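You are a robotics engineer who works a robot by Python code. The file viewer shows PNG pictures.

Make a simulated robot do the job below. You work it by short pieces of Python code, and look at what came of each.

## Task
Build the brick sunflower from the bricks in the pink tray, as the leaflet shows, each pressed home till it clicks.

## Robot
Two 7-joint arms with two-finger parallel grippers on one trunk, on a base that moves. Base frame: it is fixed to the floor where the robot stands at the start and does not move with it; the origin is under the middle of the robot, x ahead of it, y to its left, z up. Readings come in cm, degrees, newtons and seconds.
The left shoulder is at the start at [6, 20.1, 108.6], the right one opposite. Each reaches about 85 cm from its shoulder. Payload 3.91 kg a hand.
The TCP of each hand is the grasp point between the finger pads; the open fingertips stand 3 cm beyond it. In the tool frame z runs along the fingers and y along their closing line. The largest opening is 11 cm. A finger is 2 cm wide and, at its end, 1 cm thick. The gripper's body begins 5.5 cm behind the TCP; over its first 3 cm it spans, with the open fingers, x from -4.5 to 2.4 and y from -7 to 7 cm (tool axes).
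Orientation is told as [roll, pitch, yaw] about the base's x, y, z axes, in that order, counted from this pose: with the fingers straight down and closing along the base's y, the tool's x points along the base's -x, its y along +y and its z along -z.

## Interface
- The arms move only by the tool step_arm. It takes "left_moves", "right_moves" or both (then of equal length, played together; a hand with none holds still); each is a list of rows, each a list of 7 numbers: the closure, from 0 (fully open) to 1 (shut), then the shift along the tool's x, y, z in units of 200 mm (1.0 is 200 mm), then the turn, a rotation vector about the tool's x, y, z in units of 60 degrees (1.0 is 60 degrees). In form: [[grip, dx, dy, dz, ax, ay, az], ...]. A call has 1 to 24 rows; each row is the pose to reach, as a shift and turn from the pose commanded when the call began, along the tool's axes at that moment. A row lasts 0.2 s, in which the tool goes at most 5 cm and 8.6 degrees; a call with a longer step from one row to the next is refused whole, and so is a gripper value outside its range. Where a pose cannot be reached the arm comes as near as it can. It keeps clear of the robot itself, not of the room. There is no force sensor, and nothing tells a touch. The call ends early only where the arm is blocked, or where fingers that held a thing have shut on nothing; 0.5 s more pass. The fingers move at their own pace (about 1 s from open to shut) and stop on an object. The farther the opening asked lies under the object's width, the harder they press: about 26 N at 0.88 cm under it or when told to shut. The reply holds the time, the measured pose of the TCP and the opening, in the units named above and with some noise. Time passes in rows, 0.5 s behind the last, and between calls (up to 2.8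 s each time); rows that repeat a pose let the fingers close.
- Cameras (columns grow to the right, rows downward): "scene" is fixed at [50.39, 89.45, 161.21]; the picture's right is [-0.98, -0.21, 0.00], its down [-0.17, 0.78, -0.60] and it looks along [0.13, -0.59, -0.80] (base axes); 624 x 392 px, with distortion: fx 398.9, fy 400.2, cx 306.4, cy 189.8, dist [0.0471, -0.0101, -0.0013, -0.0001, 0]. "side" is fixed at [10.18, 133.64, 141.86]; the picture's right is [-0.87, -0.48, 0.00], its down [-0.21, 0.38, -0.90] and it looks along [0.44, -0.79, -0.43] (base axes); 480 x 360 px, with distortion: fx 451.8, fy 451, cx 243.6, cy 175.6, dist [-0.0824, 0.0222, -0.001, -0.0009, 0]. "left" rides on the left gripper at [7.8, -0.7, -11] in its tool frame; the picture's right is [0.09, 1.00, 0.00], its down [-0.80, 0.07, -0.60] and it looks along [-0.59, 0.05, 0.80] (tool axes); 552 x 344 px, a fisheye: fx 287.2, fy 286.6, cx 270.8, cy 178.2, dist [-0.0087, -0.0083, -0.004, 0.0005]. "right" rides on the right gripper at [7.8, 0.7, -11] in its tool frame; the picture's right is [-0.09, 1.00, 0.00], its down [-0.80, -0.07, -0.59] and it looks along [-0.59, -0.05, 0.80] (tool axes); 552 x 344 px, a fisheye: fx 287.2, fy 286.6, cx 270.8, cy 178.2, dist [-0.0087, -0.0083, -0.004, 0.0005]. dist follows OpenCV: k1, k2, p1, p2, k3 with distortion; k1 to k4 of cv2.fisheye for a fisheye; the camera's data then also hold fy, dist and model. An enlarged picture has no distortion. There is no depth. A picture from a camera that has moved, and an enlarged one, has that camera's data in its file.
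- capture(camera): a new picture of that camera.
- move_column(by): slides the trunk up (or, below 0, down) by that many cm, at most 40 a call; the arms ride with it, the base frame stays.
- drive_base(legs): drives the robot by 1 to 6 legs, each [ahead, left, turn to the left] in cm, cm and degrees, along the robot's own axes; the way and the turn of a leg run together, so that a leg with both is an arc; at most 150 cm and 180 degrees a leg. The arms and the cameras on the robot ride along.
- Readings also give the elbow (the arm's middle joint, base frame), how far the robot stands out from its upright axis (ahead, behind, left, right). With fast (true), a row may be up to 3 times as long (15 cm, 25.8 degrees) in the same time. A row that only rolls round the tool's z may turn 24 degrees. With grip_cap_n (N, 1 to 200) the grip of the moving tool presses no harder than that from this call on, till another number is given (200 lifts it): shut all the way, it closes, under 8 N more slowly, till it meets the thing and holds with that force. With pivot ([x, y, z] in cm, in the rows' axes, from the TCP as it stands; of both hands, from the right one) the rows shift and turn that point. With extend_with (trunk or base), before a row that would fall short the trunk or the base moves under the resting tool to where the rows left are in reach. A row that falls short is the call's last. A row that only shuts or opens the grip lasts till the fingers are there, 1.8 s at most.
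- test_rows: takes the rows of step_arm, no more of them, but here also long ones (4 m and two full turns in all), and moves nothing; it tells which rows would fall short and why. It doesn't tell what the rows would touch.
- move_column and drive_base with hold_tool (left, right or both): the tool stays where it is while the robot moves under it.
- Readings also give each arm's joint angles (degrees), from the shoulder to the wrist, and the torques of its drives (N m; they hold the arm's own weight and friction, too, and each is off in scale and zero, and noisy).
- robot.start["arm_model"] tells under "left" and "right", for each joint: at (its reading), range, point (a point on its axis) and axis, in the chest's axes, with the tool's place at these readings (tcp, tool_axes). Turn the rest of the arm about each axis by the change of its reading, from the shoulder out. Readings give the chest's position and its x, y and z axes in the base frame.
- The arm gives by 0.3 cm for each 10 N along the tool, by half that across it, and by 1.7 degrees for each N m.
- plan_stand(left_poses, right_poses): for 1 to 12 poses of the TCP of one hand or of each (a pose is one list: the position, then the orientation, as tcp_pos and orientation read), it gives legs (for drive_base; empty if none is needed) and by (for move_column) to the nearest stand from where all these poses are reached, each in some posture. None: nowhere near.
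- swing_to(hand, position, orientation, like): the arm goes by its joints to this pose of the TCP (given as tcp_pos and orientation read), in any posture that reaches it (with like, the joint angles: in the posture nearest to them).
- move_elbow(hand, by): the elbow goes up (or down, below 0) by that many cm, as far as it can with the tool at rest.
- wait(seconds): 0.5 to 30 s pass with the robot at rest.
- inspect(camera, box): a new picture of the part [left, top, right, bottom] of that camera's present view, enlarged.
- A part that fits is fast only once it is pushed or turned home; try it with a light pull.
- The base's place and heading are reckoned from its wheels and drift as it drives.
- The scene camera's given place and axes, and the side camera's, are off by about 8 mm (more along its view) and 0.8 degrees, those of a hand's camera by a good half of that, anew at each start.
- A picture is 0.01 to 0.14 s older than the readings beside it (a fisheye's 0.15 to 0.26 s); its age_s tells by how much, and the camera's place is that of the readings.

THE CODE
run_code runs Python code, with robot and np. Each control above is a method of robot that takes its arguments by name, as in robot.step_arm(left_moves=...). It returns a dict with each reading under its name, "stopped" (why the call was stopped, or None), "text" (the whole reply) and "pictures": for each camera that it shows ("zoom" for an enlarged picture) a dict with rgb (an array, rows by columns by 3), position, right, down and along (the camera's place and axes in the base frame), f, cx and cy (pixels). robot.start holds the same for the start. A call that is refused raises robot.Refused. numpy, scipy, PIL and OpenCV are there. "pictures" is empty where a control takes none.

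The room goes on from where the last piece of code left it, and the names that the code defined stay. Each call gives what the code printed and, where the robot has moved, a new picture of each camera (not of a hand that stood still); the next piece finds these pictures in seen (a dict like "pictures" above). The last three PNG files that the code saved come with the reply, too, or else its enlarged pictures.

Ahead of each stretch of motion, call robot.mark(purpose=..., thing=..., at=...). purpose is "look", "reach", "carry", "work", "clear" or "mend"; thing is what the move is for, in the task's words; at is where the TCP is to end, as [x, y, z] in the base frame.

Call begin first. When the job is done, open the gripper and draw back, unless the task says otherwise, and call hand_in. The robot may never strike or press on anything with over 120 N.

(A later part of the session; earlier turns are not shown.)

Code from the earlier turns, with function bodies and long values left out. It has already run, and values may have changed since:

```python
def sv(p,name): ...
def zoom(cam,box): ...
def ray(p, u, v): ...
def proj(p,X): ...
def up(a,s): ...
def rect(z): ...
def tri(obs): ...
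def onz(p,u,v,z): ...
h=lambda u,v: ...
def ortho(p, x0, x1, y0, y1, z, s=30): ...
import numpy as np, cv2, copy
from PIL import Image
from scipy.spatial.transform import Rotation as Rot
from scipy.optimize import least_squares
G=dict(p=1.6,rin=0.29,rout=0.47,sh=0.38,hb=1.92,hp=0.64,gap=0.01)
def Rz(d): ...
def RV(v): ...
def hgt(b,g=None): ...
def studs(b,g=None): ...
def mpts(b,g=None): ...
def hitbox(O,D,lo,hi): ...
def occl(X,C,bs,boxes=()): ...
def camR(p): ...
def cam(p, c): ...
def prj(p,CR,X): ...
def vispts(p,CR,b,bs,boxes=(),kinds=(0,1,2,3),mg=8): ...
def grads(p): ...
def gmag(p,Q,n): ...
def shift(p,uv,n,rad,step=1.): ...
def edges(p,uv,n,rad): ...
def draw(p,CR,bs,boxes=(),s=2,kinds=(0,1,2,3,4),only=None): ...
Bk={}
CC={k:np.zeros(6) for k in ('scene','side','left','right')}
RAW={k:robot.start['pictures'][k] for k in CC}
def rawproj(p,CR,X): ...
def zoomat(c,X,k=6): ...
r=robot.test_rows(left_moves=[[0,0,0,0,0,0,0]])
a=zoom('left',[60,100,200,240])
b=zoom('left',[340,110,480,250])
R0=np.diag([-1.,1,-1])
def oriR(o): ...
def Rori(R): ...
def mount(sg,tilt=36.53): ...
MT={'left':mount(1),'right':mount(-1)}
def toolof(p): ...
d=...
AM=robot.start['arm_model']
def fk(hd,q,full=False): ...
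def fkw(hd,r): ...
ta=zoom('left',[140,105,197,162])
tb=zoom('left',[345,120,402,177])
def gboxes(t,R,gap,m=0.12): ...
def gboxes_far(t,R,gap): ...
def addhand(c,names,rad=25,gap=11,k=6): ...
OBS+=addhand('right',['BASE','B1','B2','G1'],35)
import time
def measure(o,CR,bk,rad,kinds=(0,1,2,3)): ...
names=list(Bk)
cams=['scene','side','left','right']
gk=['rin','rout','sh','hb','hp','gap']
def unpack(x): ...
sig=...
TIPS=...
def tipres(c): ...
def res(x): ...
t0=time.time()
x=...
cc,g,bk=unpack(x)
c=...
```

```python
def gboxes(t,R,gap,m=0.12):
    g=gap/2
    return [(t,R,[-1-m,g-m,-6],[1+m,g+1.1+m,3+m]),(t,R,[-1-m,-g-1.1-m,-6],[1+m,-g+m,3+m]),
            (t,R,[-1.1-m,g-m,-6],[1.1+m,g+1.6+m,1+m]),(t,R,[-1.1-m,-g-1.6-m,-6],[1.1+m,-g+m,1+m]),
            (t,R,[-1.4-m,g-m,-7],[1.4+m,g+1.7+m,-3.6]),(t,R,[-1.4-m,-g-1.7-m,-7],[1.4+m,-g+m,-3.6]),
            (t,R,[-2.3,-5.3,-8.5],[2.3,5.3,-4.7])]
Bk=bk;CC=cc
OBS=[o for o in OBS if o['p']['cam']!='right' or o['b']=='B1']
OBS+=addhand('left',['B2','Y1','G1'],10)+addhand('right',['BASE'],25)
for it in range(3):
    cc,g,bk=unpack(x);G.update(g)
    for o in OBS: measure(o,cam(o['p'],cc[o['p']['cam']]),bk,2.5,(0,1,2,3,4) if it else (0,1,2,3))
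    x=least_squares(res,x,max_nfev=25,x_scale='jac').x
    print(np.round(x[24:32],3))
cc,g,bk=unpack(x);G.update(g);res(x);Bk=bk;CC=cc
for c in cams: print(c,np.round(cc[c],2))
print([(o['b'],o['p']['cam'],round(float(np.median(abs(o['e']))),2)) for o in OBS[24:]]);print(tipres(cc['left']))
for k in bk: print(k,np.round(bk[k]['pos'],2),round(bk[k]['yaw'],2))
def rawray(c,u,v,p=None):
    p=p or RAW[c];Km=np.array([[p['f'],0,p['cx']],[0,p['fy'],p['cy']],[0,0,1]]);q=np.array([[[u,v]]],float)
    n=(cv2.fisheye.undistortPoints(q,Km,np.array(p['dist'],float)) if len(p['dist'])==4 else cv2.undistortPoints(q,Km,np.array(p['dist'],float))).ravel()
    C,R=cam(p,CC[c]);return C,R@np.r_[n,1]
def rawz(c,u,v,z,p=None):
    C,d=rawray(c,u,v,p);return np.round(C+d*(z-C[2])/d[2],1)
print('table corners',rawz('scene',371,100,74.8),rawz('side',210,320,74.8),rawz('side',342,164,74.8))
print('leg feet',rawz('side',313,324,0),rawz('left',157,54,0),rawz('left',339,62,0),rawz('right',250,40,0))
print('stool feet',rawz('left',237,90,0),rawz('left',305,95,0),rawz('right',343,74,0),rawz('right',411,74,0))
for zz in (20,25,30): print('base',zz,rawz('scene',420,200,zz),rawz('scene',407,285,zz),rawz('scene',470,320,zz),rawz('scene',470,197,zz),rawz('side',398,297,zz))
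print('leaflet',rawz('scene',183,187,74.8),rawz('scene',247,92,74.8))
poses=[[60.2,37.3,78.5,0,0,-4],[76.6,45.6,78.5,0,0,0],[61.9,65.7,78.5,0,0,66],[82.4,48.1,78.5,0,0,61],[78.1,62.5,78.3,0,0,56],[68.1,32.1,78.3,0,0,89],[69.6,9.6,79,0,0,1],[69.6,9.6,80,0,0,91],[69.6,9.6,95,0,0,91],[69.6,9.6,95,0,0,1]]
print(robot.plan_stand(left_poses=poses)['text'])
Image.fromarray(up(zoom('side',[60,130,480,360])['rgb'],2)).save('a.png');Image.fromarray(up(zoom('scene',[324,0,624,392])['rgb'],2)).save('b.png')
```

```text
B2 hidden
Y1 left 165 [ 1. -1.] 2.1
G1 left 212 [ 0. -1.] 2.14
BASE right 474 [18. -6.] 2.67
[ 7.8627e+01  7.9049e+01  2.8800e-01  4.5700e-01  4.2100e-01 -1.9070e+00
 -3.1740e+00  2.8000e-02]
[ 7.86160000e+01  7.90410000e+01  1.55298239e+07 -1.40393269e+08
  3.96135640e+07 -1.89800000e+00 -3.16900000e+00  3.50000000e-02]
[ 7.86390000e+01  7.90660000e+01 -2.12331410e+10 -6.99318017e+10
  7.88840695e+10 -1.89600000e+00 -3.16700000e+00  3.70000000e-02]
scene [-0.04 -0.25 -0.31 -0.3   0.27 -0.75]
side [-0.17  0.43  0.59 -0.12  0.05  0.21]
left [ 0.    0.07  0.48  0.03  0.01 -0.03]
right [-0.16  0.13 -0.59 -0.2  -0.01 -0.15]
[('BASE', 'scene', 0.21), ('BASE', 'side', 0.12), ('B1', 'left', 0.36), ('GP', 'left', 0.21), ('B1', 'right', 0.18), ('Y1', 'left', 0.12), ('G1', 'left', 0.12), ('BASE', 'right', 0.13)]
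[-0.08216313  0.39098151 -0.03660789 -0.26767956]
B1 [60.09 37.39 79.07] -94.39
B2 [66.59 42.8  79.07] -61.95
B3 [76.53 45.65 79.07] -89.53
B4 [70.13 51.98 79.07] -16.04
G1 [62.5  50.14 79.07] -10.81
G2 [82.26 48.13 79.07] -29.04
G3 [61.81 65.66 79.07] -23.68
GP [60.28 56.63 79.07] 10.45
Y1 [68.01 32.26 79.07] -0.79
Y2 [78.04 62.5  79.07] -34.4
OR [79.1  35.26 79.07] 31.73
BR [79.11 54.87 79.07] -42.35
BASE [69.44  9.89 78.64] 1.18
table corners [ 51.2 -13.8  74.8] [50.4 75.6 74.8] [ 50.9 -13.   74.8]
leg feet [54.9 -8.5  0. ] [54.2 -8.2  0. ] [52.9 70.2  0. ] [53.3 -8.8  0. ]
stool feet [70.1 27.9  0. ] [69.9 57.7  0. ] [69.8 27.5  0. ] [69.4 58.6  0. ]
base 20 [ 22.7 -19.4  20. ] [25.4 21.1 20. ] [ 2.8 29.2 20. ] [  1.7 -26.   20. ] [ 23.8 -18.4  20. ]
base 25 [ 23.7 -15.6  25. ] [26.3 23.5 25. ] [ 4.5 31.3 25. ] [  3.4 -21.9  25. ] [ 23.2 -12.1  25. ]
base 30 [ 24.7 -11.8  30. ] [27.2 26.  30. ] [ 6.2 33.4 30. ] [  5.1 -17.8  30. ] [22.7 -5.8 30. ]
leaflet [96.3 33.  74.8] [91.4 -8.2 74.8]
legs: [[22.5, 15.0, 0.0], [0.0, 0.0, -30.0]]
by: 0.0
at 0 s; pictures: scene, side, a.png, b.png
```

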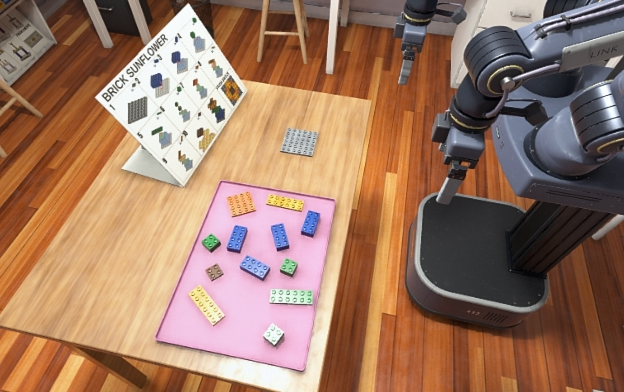

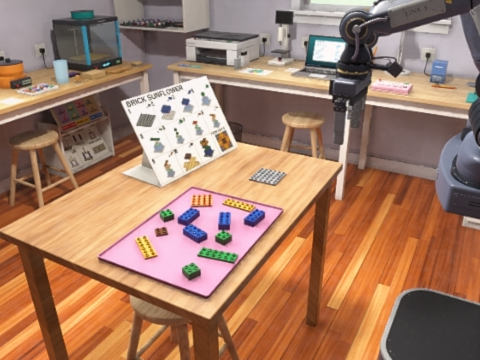

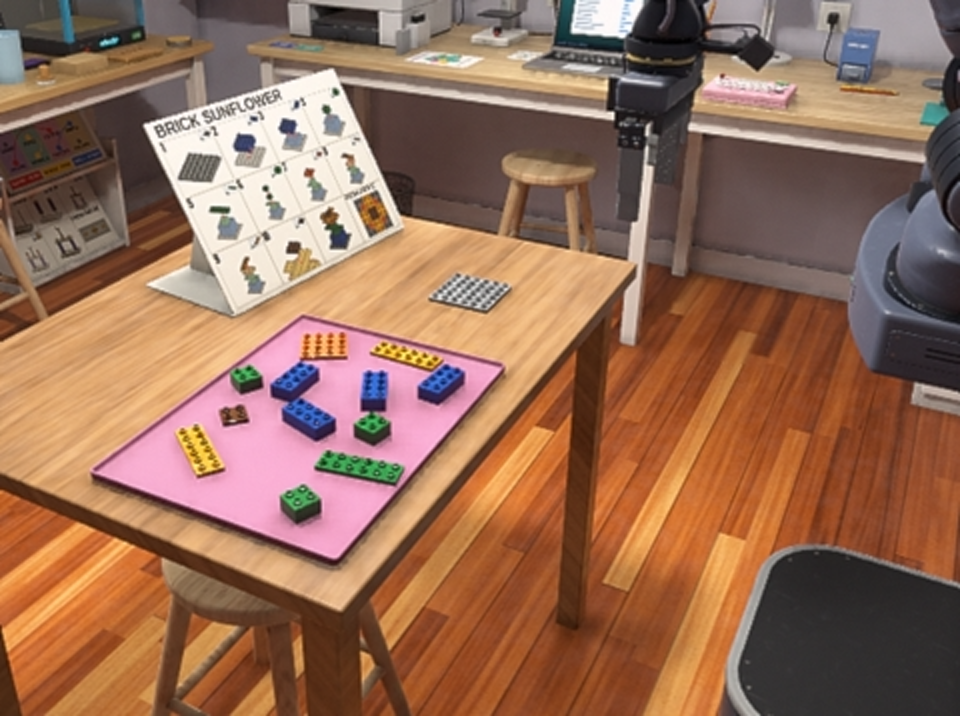

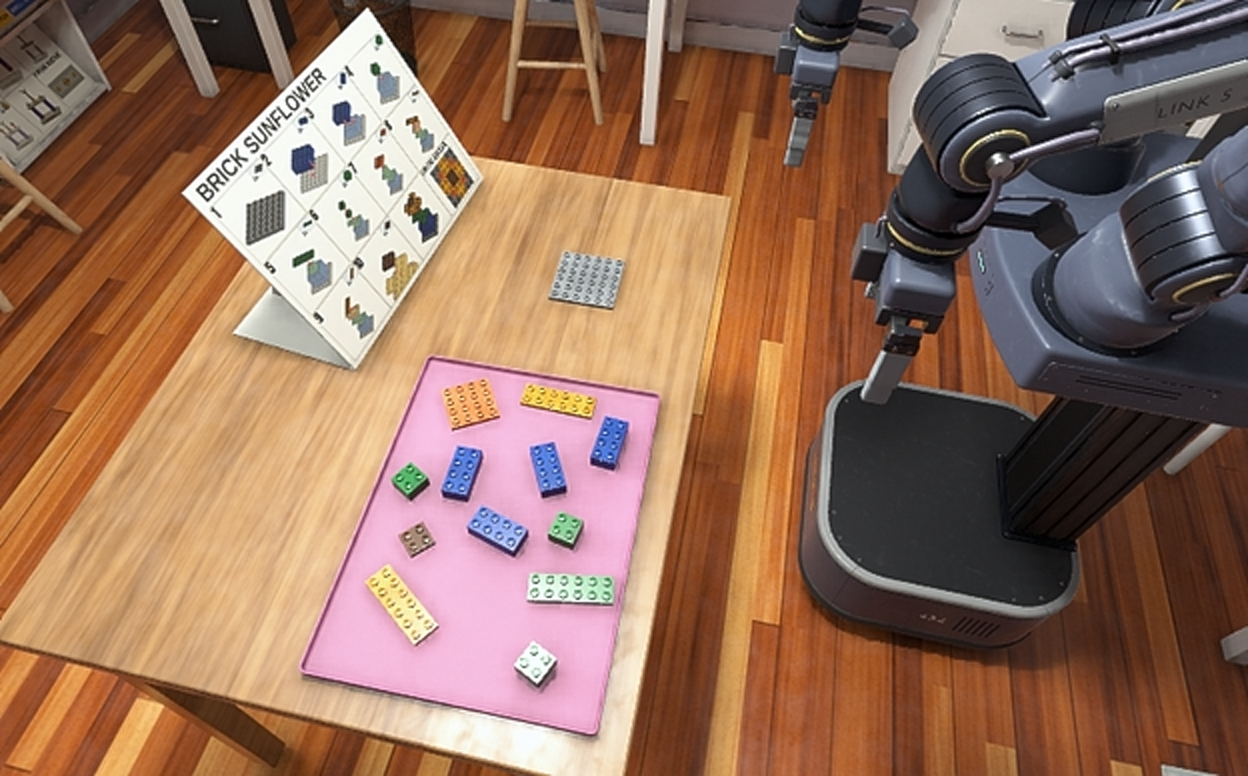

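```python
G0=dict(p=1.6,rin=0.288,rout=0.457,sh=0.422,hb=1.92,hp=0.64,gap=0.028);G.update(G0)
x[24]=74.8;x[25]=75.23;x[26:32]=[G[k] for k in gk]
def res2(x): return np.r_[res(x),(x[26:32]-[G0[k] for k in gk])/0.0005]
for it in range(2):
    cc,g,bk=unpack(x)
    for o in OBS: measure(o,cam(o['p'],cc[o['p']['cam']]),bk,2.5)
    x=least_squares(res2,x,max_nfev=25,x_scale='jac').x
cc,g,bk=unpack(x);res(x);Bk=bk;CC={k:v.copy() for k,v in cc.items()};print(g)
for c in cams: print(c,np.round(cc[c],2))
print([round(float(np.median(abs(o['e']))),2) for o in OBS])
for k in bk: print(k,np.round(bk[k]['pos'],2),round(bk[k]['yaw'],2))
def ik(hd,t,R,q0):
    lo,hi=np.array(AM[hd]['range']).T
    def f(q):
        a,b=fk(hd,q);return np.r_[a-t,30*Rot.from_matrix(b@R.T).as_rotvec(),0.002*(q-np.array(AM[hd]['at']))*[1,1,1,1,1,1,.1]]
    s=least_squares(f,np.clip(q0,lo+1,hi-1),bounds=(lo,hi));return s.x,np.linalg.norm(s.fun[:6])
for st in [(23,15,0,0),(28,25,0,0),(25,20,-15,0),(28,25,-10,0),(28,25,0,-6),(26,20,-20,-6)]:
    print(st)
    for P in poses:
        Rb=Rz(st[2]);t=Rb.T@(np.array(P[:3])-[st[0],st[1],108.6+st[3]]);q,e=ik('left',t,Rb.T@oriR(P[3:]),np.array(AM['left']['at']))
        print('  ',P,np.round(q),round(e,2))
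```

```text
{'p': 1.6, 'rin': np.float64(0.28800897953355675), 'rout': np.float64(0.45701824326957036), 'sh': np.float64(0.4219847716421951), 'hb': np.float64(1.9199597038154068), 'hp': np.float64(0.6400402850844206), 'gap': np.float64(0.02800777900946083)}
scene [-0.51 -0.33 -0.57 -0.26  0.4  -1.04]
side [-0.15  0.32  0.34 -0.13 -0.02  0.05]
left [ 0.06  0.02  0.48 -0.17 -0.16 -0.17]
right [-0.24  0.2  -0.78 -0.46 -0.27 -0.26]
[0.17, 0.24, 0.32, 0.28, 0.2, 0.25, 0.19, 0.21, 0.18, 0.18, 0.17, 0.26, 0.35, 0.16, 0.36, 0.19, 0.12, 0.29, 0.19, 0.22, 0.15, 0.39, 0.31, 0.33, 0.12, 0.4, 0.2, 0.2, 0.19, 0.14, 0.12, 0.17]
B1 [60.29 37.26 75.22] -94.3
B2 [66.79 42.72 75.22] -61.67
B3 [76.76 45.64 75.22] -89.21
B4 [70.32 51.96 75.22] -15.83
G1 [62.68 50.07 75.22] -10.6
G2 [82.5  48.14 75.22] -28.61
G3 [61.95 65.66 75.22] -23.62
GP [60.43 56.57 75.22] 10.73
Y1 [68.26 32.14 75.22] -0.6
Y2 [78.2  62.54 75.22] -34.3
OR [79.36 35.19 75.22] 32.08
BR [79.28 54.85 75.22] -42.22
BASE [69.76  9.67 74.79] 1.34
(23, 15, 0, 0)
   [60.2, 37.3, 78.5, 0, 0, -4] [ -3.  50. -15. 119. -43.  12.  32.] 0.0
   [76.6, 45.6, 78.5, 0, 0, 0] [ 14.  58.  -2.  80. -28.  40.   6.] 0.0
   [61.9, 65.7, 78.5, 0, 0, 66] [ 39.  46.  -7.  90. -18.  32.  36.] 0.0
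   [82.4, 48.1, 78.5, 0, 0, 61] [ 15.  66.  -2.  61. -23.  50.  59.] 0.0
   [78.1, 62.5, 78.3, 0, 0, 56] [ 29.  63.  -3.  57. -18.  52.  36.] 0.0
   [68.1, 32.1, 78.3, 0, 0, 89] [ -1.  56.  -3. 103. -42.  27. 127.] 0.0
   [69.6, 9.6, 79, 0, 0, 1] [-23.  72.   6.  82. -38.  41.  58.] 0.0
   [69.6, 9.6, 80, 0, 0, 91] [-23.  70.   6.  83. -37.  42. 148.] 0.0
   [69.6, 9.6, 95, 0, 0, 91] [-25.  54.  11.  83. -30.  59. 144.] 0.0
   [69.6, 9.6, 95, 0, 0, 1] [-25.  54.  12.  83. -31.  59.  54.] 0.0
(28, 25, 0, 0)
   [60.2, 37.3, 78.5, 0, 0, -4] [-28.  58. -21. 127. -25.   3.  37.] 0.0
   [76.6, 45.6, 78.5, 0, 0, 0] [  4.  57.  -2.  95. -37.  32.  27.] 0.0
   [61.9, 65.7, 78.5, 0, 0, 66] [ 29.  41. -12. 113. -28.  17.  55.] 0.0
   [82.4, 48.1, 78.5, 0, 0, 61] [  7.  61.  -1.  81. -30.  40.  78.] 0.0
   [78.1, 62.5, 78.3, 0, 0, 56] [ 22.  54.  -4.  83. -26.  37.  52.] 0.0
   [68.1, 32.1, 78.3, 0, 0, 89] [-14.  60.   0. 109. -51.  25. 153.] 0.0
   [69.6, 9.6, 79, 0, 0, 1] [-34.  78.   9.  76. -36.  45.  68.] 0.0
   [69.6, 9.6, 80, 0, 0, 91] [-34.  77.   9.  77. -36.  46. 158.] 0.0
   [69.6, 9.6, 95, 0, 0, 91] [-37.  61.  14.  77. -30.  62. 155.] 0.0
   [69.6, 9.6, 95, 0, 0, 1] [-37.  61.  14.  77. -30.  62.  65.] 0.0
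(25, 20, -15, 0)
   [60.2, 37.3, 78.5, 0, 0, -4] [ -4.  49. -27. 133. -14.  -3.  12.] 0.0
   [76.6, 45.6, 78.5, 0, 0, 0] [ 24.  48.  -6.  98. -29.  28.  12.] 0.0
   [61.9, 65.7, 78.5, 0, 0, 66] [ 55.  37. -10. 106. -10.  20.  28.] 0.0
   [82.4, 48.1, 78.5, 0, 0, 61] [ 27.  52.  -5.  83. -23.  37.  65.] 0.0
   [78.1, 62.5, 78.3, 0, 0, 56] [ 42.  49.  -6.  80. -15.  38.  36.] 0.0
   [68.1, 32.1, 78.3, 0, 0, 89] [  0.  50. -12. 117. -43.  15. 138.] 0.0
   [69.6, 9.6, 79, 0, 0, 1] [-17.  66.   4.  93. -41.  36.  71.] 0.0
   [69.6, 9.6, 80, 0, 0, 91] [-17.  64.   5.  93. -40.  37. 161.] 0.0
   [69.6, 9.6, 95, 0, 0, 91] [-19.  46.  11.  94. -32.  55. 155.] 0.0
   [69.6, 9.6, 95, 0, 0, 1] [-18.  46.  11.  94. -32.  55.  65.] 0.0
(28, 25, -10, 0)
   [60.2, 37.3, 78.5, 0, 0, -4] [-21.  56. -25. 134. -12.  -4.  24.] 0.0
   [76.6, 45.6, 78.5, 0, 0, 0] [ 12.  50.  -5. 103. -36.  26.  27.] 0.0
   [61.9, 65.7, 78.5, 0, 0, 66] [ 43.  37. -13. 116. -21.  13.  43.] 0.0
   [82.4, 48.1, 78.5, 0, 0, 61] [ 16.  54.  -4.  89. -29.  34.  77.] 0.0
   [78.1, 62.5, 78.3, 0, 0, 56] [ 32.  48.  -6.  90. -22.  32.  48.] 0.0
   [68.1, 32.1, 78.3, 0, 0, 89] [-10.  55.  -7. 116. -53.  18. 157.] 0.0
   [69.6, 9.6, 79, 0, 0, 1] [-26.  72.   7.  85. -39.  40.  74.] 0.0
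   [69.6, 9.6, 80, 0, 0, 91] [-27.  71.   7.  86. -39.  41. 164.] 0.0
   [69.6, 9.6, 95, 0, 0, 91] [-29.  54.  13.  86. -31.  58. 159.] 0.0
   [69.6, 9.6, 95, 0, 0, 1] [-29.  54.  13.  86. -31.  58.  69.] 0.0
(28, 25, 0, -6)
   [60.2, 37.3, 78.5, 0, 0, -4] [ -8.  43.   6. 130. -64.  26.  71.] 0.0
   [76.6, 45.6, 78.5, 0, 0, 0] [  3.  48.   1.  97. -34.  39.  26.] 0.0
   [61.9, 65.7, 78.5, 0, 0, 66] [ 29.  31. -10. 115. -27.  25.  53.] 0.0
   [82.4, 48.1, 78.5, 0, 0, 61] [  5.  54.   1.  83. -29.  46.  77.] 0.0
   [78.1, 62.5, 78.3, 0, 0, 56] [ 20.  47.  -3.  86. -24.  43.  51.] 0.0
   [68.1, 32.1, 78.3, 0, 0, 89] [-13.  51.   6. 111. -46.  33. 148.] 0.0
   [69.6, 9.6, 79, 0, 0, 1] [-35.  71.  11.  78. -34.  50.  67.] 0.0
   [69.6, 9.6, 80, 0, 0, 91] [-35.  70.  11.  78. -34.  51. 157.] 0.0
   [69.6, 9.6, 95, 0, 0, 91] [-38.  56.  15.  74. -27.  69. 153.] 0.0
   [69.6, 9.6, 95, 0, 0, 1] [-38.  56.  15.  74. -27.  70.  63.] 0.0
(26, 20, -20, -6)
   [60.2, 37.3, 78.5, 0, 0, -4] [ 18.  28.  -5. 140. -77.  16.  69.] 0.0
   [76.6, 45.6, 78.5, 0, 0, 0] [ 27.  35.  -7. 105. -25.  31.   8.] 0.0
   [61.9, 65.7, 78.5, 0, 0, 66] [ 59.  26. -15. 110.  -1.  26.  16.] 0.0
   [82.4, 48.1, 78.5, 0, 0, 61] [ 30.  40.  -6.  91. -20.  39.  62.] 0.0
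   [78.1, 62.5, 78.3, 0, 0, 56] [ 46.  38.  -9.  86. -10.  41.  30.] 0.0
   [68.1, 32.1, 78.3, 0, 0, 89] [  8.  35.  -6. 124. -46.  22. 140.] 0.0
   [69.6, 9.6, 79, 0, 0, 1] [-14.  54.   6. 101. -40.  39.  73.] 0.0
   [69.6, 9.6, 80, 0, 0, 91] [-14.  53.   7. 101. -39.  41. 162.] 0.0
   [69.6, 9.6, 95, 0, 0, 91] [-16.  36.  13.  96. -29.  62. 155.] 0.0
   [69.6, 9.6, 95, 0, 0, 1] [-16.  36.  13.  96. -29.  62.  65.] 0.0
at 0 s; pictures: none, as the robot has not moved
```

```python
G.update(G0)
robot.mark(purpose='reach',thing='bricks in the pink tray',at=[58,55,109.3])
r=robot.drive_base(legs=[[22,15,0]]);print(r['text']);LAST=r
```

```text
time_s: 2.2
left_tcp_pos: [58.48, 54.79, 109.26]
left_orientation: [-0.2, 0.1, 0.0]
left_finger_gap: 11.02
left_joint angles: [17.3, 2.6, -3.3, 100.6, -19.7, 70.7, -15.0]
left_joint torques: [-1.83, -8.42, 2.15, -6.31, 0.05, 0.03, 0.0]
left_elbow: [30.06, 47.16, 140.2]
right_tcp_pos: [66.97, 15.13, 101.81]
right_orientation: [-0.1, 0.2, 0.0]
right_finger_gap: 11.01
right_joint angles: [-42.8, 40.4, -16.1, 91.0, -8.1, 60.1, 34.2]
right_joint torques: [-4.94, -11.59, 0.96, -5.68, 0.07, 0.13, -0.05]
right_elbow: [44.56, -0.07, 137.84]
trunk travel left (down, up): [-53.0, 6.0]
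robot x, y, heading: [22.19, 14.81, 0.2]
stands out: [50.1, 28.7, 46.9, 29.8]
chest position: [22.67, 14.99, 108.56]
chest axes: [[1.0, -0.0008, -0.0018], [0.0008, 1.0, -0.0011], [0.0018, 0.0011, 1.0]]
at 2 s; pictures: scene, right, left, side
```

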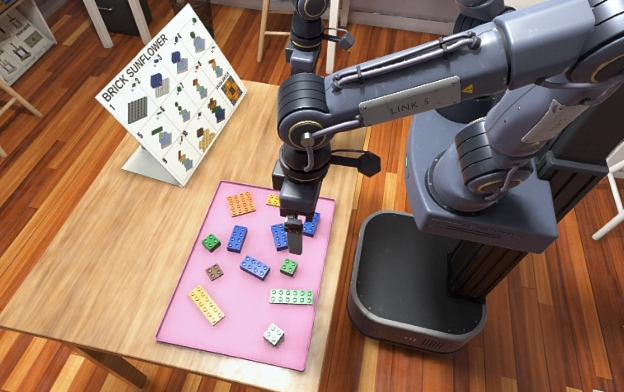

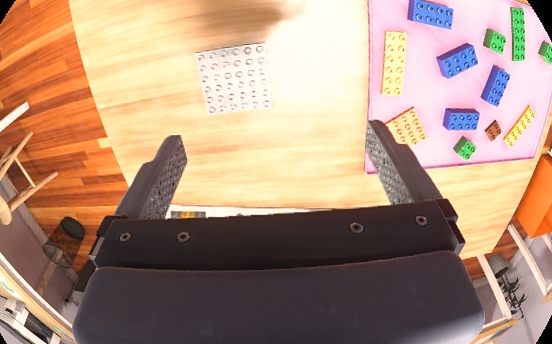

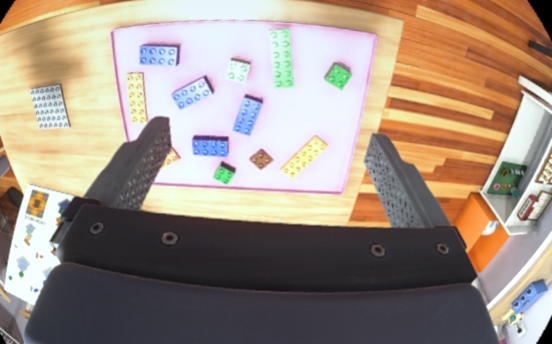

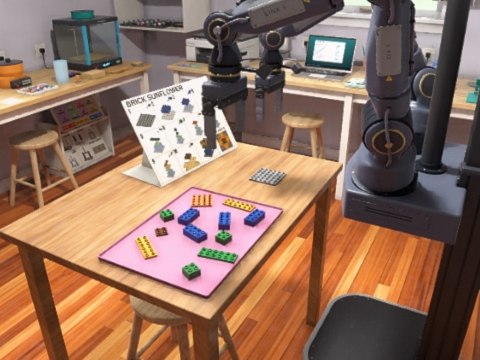

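```python
def refresh(cs=('left','right')):
    for c in cs:
        RAW[c]=robot.capture(camera=c)['pictures'][c];RAW[c]['cam']=c
refresh()
def rob(e,s=0.8): return e/(1+(e/s)**2)**.35
def fitcam(obs,c0,bk=None,its=(2.5,2.5,2.0),fs=False):
    bk=bk or Bk;c=np.r_[c0[:6],0.]
    MP={o['b']:bk[o['b']]['pos']+mpts(bk[o['b']])[0]@bk[o['b']]['R'].T for o in obs}
    def f(c):
        out=[]
        for o in obs:
            idx,q,n=o['m'];p=dict(o['p']);p['f']=p['f']*(1+c[6]/100)
            o['e']=((prj(p,cam(p,c),MP[o['b']][idx])-q)*n).sum(1);out.append(rob(o['e']))
        return np.concatenate(out+[[c[6]*(0 if fs else 1e4)]])
    for i,rad in enumerate(its):
        if not fs:
            for o in obs: measure(o,cam(o['p'],c),bk,rad)
        c=least_squares(f,c,x_scale='jac',max_nfev=40).x
    f(c);return c
O1=addhand('left',[k for k in Bk if k!='OR'],22)
c1=fitcam(O1,CC['left']);print(np.round(c1,2),[(o['b'],round(float(np.median(abs(o['e']))),2)) for o in O1])
c1f=fitcam(O1,c1,fs=True);print(np.round(c1f,2),[(o['b'],round(float(np.median(abs(o['e']))),2)) for o in O1])
p=RAW['left'];A=cam(p,c1);B=cam(p,CC['left']);print('map-robot',A[0]-B[0],np.degrees(Rot.from_matrix(A[1]@B[1].T).as_rotvec()))
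t,R=toolof(p);print(t,Rori(R))
O1r=addhand('right',['BASE','Y1','B2','B3','B4','G2'],30)
c1r=fitcam(O1r,CC['right']);print(np.round(c1r,2),[(o['b'],round(float(np.median(abs(o['e']))),2)) for o in O1r])
p=RAW['right'];A=cam(p,c1r);B=cam(p,CC['right']);print('map-robot',A[0]-B[0],np.degrees(Rot.from_matrix(A[1]@B[1].T).as_rotvec()))
t,R=toolof(p);print(t,Rori(R))
Image.fromarray(np.hstack([draw(o['p'],cam(o['p'],c1),list(Bk.values()),o['bx'],s=1) for o in (O1[0],O1[2],O1[-1])])).save('a.png')
```

```text
B1 left 376 [-9.  9.] 2.49
B2 left 376 [-11.   9.] 2.56
B3 left 373 [-11.   7.] 2.71
B4 left 376 [-13.   9.] 2.55
G1 left 216 [-13.  11.] 2.51
G2 left 211 [-12.   6.] 2.81
G3 left 216 [-15.  10.] 2.74
GP left 519 [-14.  11.] 2.36
Y1 left 460 [-8.  7.] 2.49
Y2 left 518 [-14.   7.] 2.57
BR left 198 [-13.   6.] 2.64
BASE left 1325 [-5.  3.] 2.19
[ 0.31 -0.3   0.24 -0.32  0.01 -0.18 -0.  ] [('B1', 0.34), ('B2', 0.47), ('B3', 0.2), ('B4', 0.3), ('G1', 0.37), ('G2', 0.18), ('G3', 0.36), ('GP', 0.35), ('Y1', 0.16), ('Y2', 0.2), ('BR', 0.18), ('BASE', 0.36)]
[ 0.3  -0.3   0.29 -0.32  0.01 -0.18 -0.11] [('B1', 0.36), ('B2', 0.46), ('B3', 0.2), ('B4', 0.29), ('G1', 0.37), ('G2', 0.19), ('G3', 0.37), ('GP', 0.36), ('Y1', 0.16), ('Y2', 0.19), ('BR', 0.17), ('BASE', 0.36)]
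map-robot [-0.41866528  0.20715452  0.00525386] [ 0.14837832 -0.13620418  0.10329651]
[ 58.4738678   54.63288222 109.16397336] [-0.25845264  0.24460229 -0.0542017 ]
BASE right 1350 [-11.  13.] 2.42
Y1 right 518 [-16.  13.] 2.68
B2 right 376 [-15.  11.] 2.7
B3 right 369 [-16.   7.] 2.72
B4 right 353 [-13.   7.] 2.84
G2 right 207 [-15.   5.] 2.89
[ 0.06 -0.26 -1.23 -0.81 -0.24 -0.26  0.  ] [('BASE', 0.33), ('Y1', 0.23), ('B2', 0.14), ('B3', 0.13), ('B4', 0.24), ('G2', 0.18)]
map-robot [-0.60244811  0.35559603  0.08629011] [-0.00764807 -0.35683782  0.02229516]
[ 66.93994784  15.1675314  101.66665083] [-0.12676369  0.2580179  -0.06173582]
at 2 s; pictures: a.png
```

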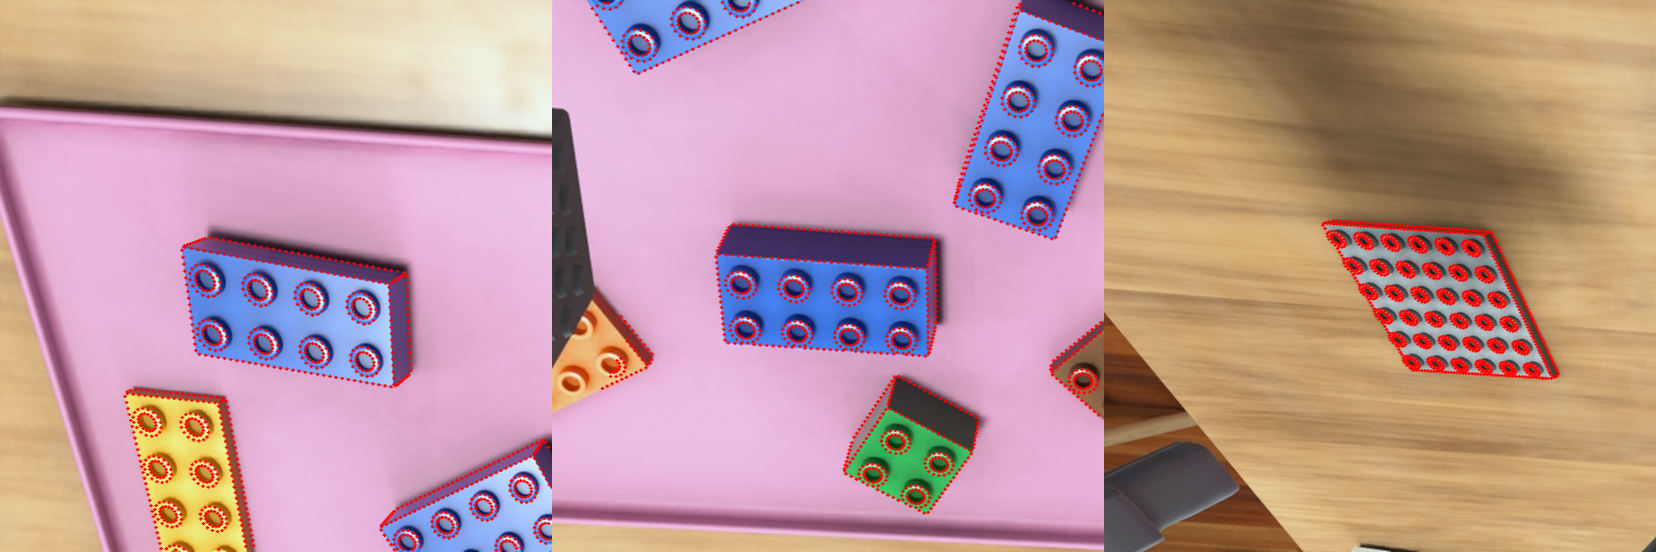

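```python
def mount(sg,tilt=36.53):
    s,c=np.sin(np.radians(tilt)),np.cos(np.radians(tilt))
    return Rz(-5*sg)@np.array([7.8,0,-11.0]),Rz(-5*sg)@np.array([[0,1,0],[-c,0,-s],[-s,0,c]]).T
def setHE(c):
    t,M=MT['left'];return (t+M@c[:3],M@RV(c[3:6]))
HE=setHE(CC['left'])
def tool_from_cam(CR):
    R=CR[1]@HE[1].T;return CR[0]-R@HE[0],R
def cam_from_tool(T): return T[0]+T[1]@HE[0],T[1]@HE[1]
def corr_of(p,CR):
    R=camR(p);return np.r_[R.T@(CR[0]-np.array(p['position'])),np.degrees(Rot.from_matrix(R.T@CR[1]).as_rotvec())]
T1=tool_from_cam(cam(RAW['left'],c1));print(T1[0],Rori(T1[1]))
CMD={'left':(T1[0],oriR([0,0,0.1])),'right':(np.array(LAST['right_tcp_pos']),oriR([0,0,0.1]))}
GR={'left':0.,'right':0.}
LOG=[dict(cmd=CMD['left'],cam=cam(RAW['left'],c1),rd=(np.array(LAST['left_tcp_pos']),oriR(LAST['left_orientation'])),rc=toolof(RAW['left']))]
def clo(gap): return float(np.clip(1-gap/11,0,1))
def rows(hd,poses):
    t0,Rc=CMD[hd]
    return [[float(g),*map(float,Rc.T@(t-t0)/20),*map(float,np.degrees(Rot.from_matrix(Rc.T@R).as_rotvec())/60)] for t,R,g in poses]
def ease(u): return u*u*(3-2*u)
def path(hd,t1,R1=None,g1=None,via=(),n=None,vmax=3.6,rot=(0,1),gr=(0,.7),nmin=3):
    t0,Rc=CMD[hd];R1=Rc if R1 is None else R1;g0=GR[hd];g1=g0 if g1 is None else g1
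    from math import comb
    C=np.array([t0,*via,t1],float);m=len(C)-1;u=np.linspace(0,1,400)
    Bz=sum(comb(m,i)*(u**i*(1-u)**(m-i))[:,None]*C[i] for i in range(m+1))
    s=np.r_[0,np.cumsum(np.linalg.norm(np.diff(Bz,axis=0),axis=1)+1e-9)]
    rv=Rot.from_matrix(R1@Rc.T).as_rotvec()
    n=n or int(min(24,max(nmin,np.ceil(1.5*s[-1]/vmax),np.ceil(1.5*np.degrees(np.linalg.norm(rv))/(rot[1]-rot[0])/8.2))))
    out=[]
    for k in range(1,n+1):
        e=ease(k/n);t=np.array([np.interp(e*s[-1],s,Bz[:,j]) for j in range(3)])
        er=ease(np.clip((k/n-rot[0])/(rot[1]-rot[0]),0,1));eg=np.clip((k/n-gr[0])/(gr[1]-gr[0]),0,1)
        out.append((t,Rot.from_rotvec(rv*er).as_matrix()@Rc,g0+(g1-g0)*eg))
    return out
def play(left=None,right=None,**kw):
    global LAST
    a={}
    if left: a['left_moves']=rows('left',left)
    if right: a['right_moves']=rows('right',right)
    r=robot.step_arm(**a,**kw);LAST=r
    for hd,P in (('left',left),('right',right)):
        if P: CMD[hd]=(P[-1][0],P[-1][1]);GR[hd]=P[-1][2]
    print('t',r['time_s'],'stop',r['stopped'],'cmd',np.round(CMD['left'][0],2),'read',r['left_tcp_pos'],r['left_orientation'],'gap',r['left_finger_gap'],'\n   q',r['left_joint angles'],'tq',r['left_joint torques'],'chest',r['chest position'][2])
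    if r['stopped']: print(r['text']); raise RuntimeError('stopped')
    return r
b=Bk['B1'];tg=b['pos']+[0,0,9.5]
PL=path('left',tg,oriR([0,0,b['yaw']+90]),clo(8.2),via=[tg+[0,0,10]],n=14);PR=path('right',np.array([54,-27,103.]),n=14)
print(robot.test_rows(left_moves=rows('left',PL),right_moves=rows('right',PR))['text'])
robot.mark(purpose='reach',thing='first blue brick',at=[60.7,37.1,79.0])
r=play(PL,PR);print(r['text'])
```

```text
[ 58.07950814  54.88102474 109.18835964] [-0.11006815  0.10840407  0.04955203]
every row is in reach
t 6.2 stop None cmd [60.29 37.26 84.72] read [60.41, 37.01, 84.83] [0.0, 0.0, -4.2] gap 8.14 
   q [0.1, 38.0, -6.4, 120.8, -40.6, 25.0, 28.3] tq [-3.56, -11.72, 1.77, -2.72, 0.17, 0.08, -0.04] chest 108.51
time_s: 6.2
left_tcp_pos: [60.41, 37.01, 84.83]
left_orientation: [0.0, 0.0, -4.2]
left_finger_gap: 8.14
left_joint angles: [0.1, 38.0, -6.4, 120.8, -40.6, 25.0, 28.3]
left_joint torques: [-3.56, -11.72, 1.77, -2.72, 0.17, 0.08, -0.04]
left_elbow: [49.2, 44.15, 133.75]
right_tcp_pos: [53.85, -26.86, 103.03]
right_orientation: [0.0, 0.1, 0.1]
right_finger_gap: 11.01
right_joint angles: [-7.1, 1.7, -38.7, 111.9, -19.1, 57.5, -22.5]
right_joint torques: [-2.7, -3.25, 2.29, -5.61, 0.05, 0.1, -0.03]
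right_elbow: [29.24, -16.5, 140.34]
left joints allow a turn about the tool's z of: [220.0, -240.0]
right joints allow a turn about the tool's z of: [190.0, -150.0]
trunk travel left (down, up): [-53.0, 6.0]
robot x, y, heading: [22.18, 14.8, 0.2]
stands out: [43.7, 28.7, 35.6, 48.8]
chest position: [22.6, 14.94, 108.51]
chest axes: [[1.0, -0.0008, -0.0014], [0.0008, 1.0, 0.0003], [0.0014, -0.0003, 1.0]]
at 6 s; pictures: scene, right, left, side
```

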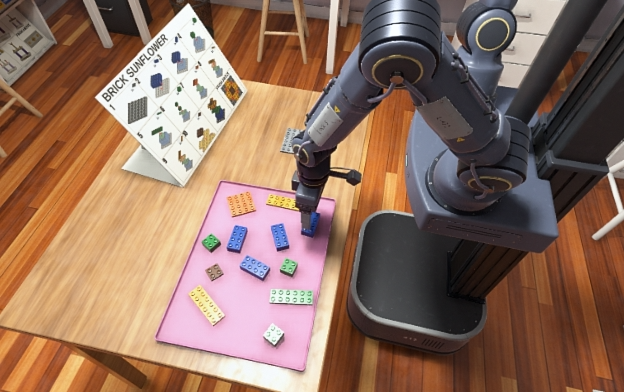

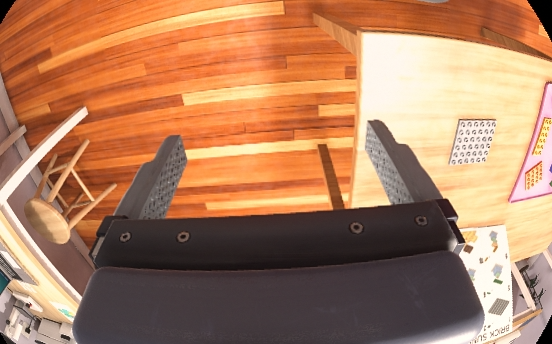

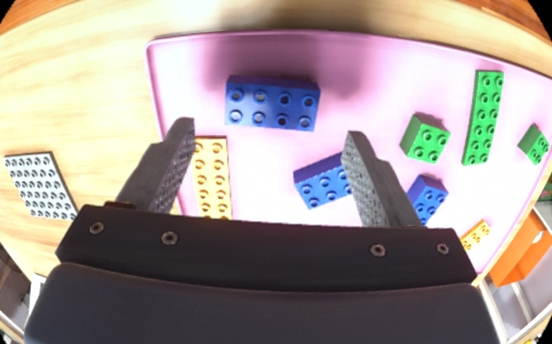

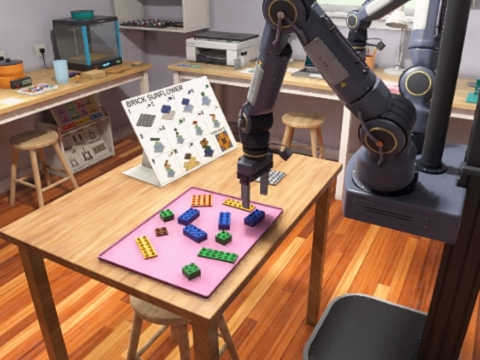

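```python
HELD=None
def zoomon(c,CR,X,half,kmax=6):
    # box around world points X
    p=RAW[c];uv=rawproj(p,CR,np.atleast_2d(X));hh,ww=p['rgb'].shape[:2]
    u,v=(uv.min(0)+uv.max(0))/2;w,h_=(uv.max(0)-uv.min(0))/2+half
    if c in('left','right'): w=h_=max(w,h_,ww/kmax/2*0.75)
    else: w=max(w,ww/kmax/2);h_=max(h_,hh/kmax/2)
    box=[max(0,u-w),max(0,v-h_),min(ww,u+w),min(hh,v+h_)]
    if box[2]-box[0]<20 or box[3]-box[1]<20: return None
    z=zoom(c,box);z['cam']=c;return z
def corners(b):
    nx,ny=b['n'];return b['pos']+np.array([[i*nx*.8,j*ny*.8,k] for i in(-1,1) for j in(-1,1) for k in(0,hgt(b)+.42)])@b['R'].T
def locate(names,T=None,rad=18,log=True,verbose=True,extra=()):
    refresh(('left',));T=T or CMD['left'];CR=cam_from_tool(T);c0=corr_of(RAW['left'],CR)
    bx=gboxes(*T,LAST['left_finger_gap'],0.25)+list(extra);obs=[];info=[]
    for nm in names:
        b=Bk[nm];z=zoomon('left',CR,corners(b),8)
        if z is None: continue
        idx,uv,n,K=vispts(z,CR,b,list(Bk.values()),bx)
        if len(idx)<40: info.append((nm,'hid'));continue
        s,q=shift(z,uv,n,rad);info.append((nm,len(idx),*s,round(float(q),1)));obs.append(dict(p=z,b=nm,s=s,bx=bx))
    c=fitcam(obs,c0);CR=cam(RAW['left'],c);Tm=tool_from_cam(CR)
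    if verbose: print([tuple(float(j) if not isinstance(j,str) else j for j in i) for i in info],[round(float(np.median(abs(o['e']))),2) for o in obs])
    print('tool',np.round(Tm[0],2),np.round(Rori(Tm[1]),2),'meas-cmd',np.round(Tm[0]-CMD['left'][0],2),'meas-camread',np.round(Tm[0]-toolof(RAW['left'])[0],2),np.round(Rori(toolof(RAW['left'])[1]),2))
    if log: LOG.append(dict(cmd=CMD['left'],cam=CR,rd=(np.array(LAST['left_tcp_pos']),oriR(LAST['left_orientation'])),rc=toolof(RAW['left']),obs=obs,bk=copy.deepcopy(Bk)))
    return Tm,CR,obs
T2,CR2,O2=locate(['B1','G1','GP','Y1','B2','BASE','G3'])
def drawtips(c,T,gap,s=3,crop=110):
    CR=cam(RAW[c],CC[c]) if c!='left' else cam_from_tool(T)
    X=np.array([T[0]+T[1]@[i,j*(gap/2+.07),3] for i in(-1,1) for j in(-1,1)])
    z=zoomon(c,CR,X,8);im=up(z['rgb'],s)
    for q in prj(z,CR,X): cv2.circle(im,(int(((q[0]+.5)*s-.5)*8),int(((q[1]+.5)*s-.5)*8)),12,(255,0,0),-1,cv2.LINE_AA,3)
    print(c,np.round((prj(z,CR,X)+.5)*s-.5,1).tolist())
    return z,im
zA,im=drawtips('side',T2,8.14);Image.fromarray(im).save('a.png')
zB,im=drawtips('scene',T2,8.14,s=2.5);Image.fromarray(im).save('b.png')
zC,im=drawtips('left',T2,8.14,s=2.5);Image.fromarray(im).save('c.png')
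```

```text
[('B1', 368.0, 3.0, 5.0, 2.4), ('G1', 209.0, 2.0, 8.0, 2.7), ('GP', 491.0, 0.0, 4.0, 2.3), ('Y1', 236.0, 1.0, 3.0, 2.4), ('B2', 159.0, 1.0, 5.0, 2.8), ('BASE', 1288.0, 0.0, -1.0, 2.5), ('G3', 206.0, -2.0, 9.0, 2.8)] [0.47, 0.43, 0.23, 0.23, 0.29, 0.21, 0.24]
tool [60.24 37.22 84.7 ] [-0.08  0.09 -4.09] meas-cmd [-0.05 -0.04 -0.02] meas-camread [-0.16  0.2  -0.06] [ 0.06  0.05 -4.08]
side [[808.0, 410.0], [522.0, 627.9], [917.2, 442.4], [634.6, 663.8]]
scene [[796.4, 266.8], [648.0, 673.8], [912.4, 296.5], [769.4, 706.4]]
left [[121.9, 804.0], [1208.1, 887.9], [101.4, 555.9], [1274.2, 653.3]]
at 6 s; pictures: a.png, b.png, c.png
```

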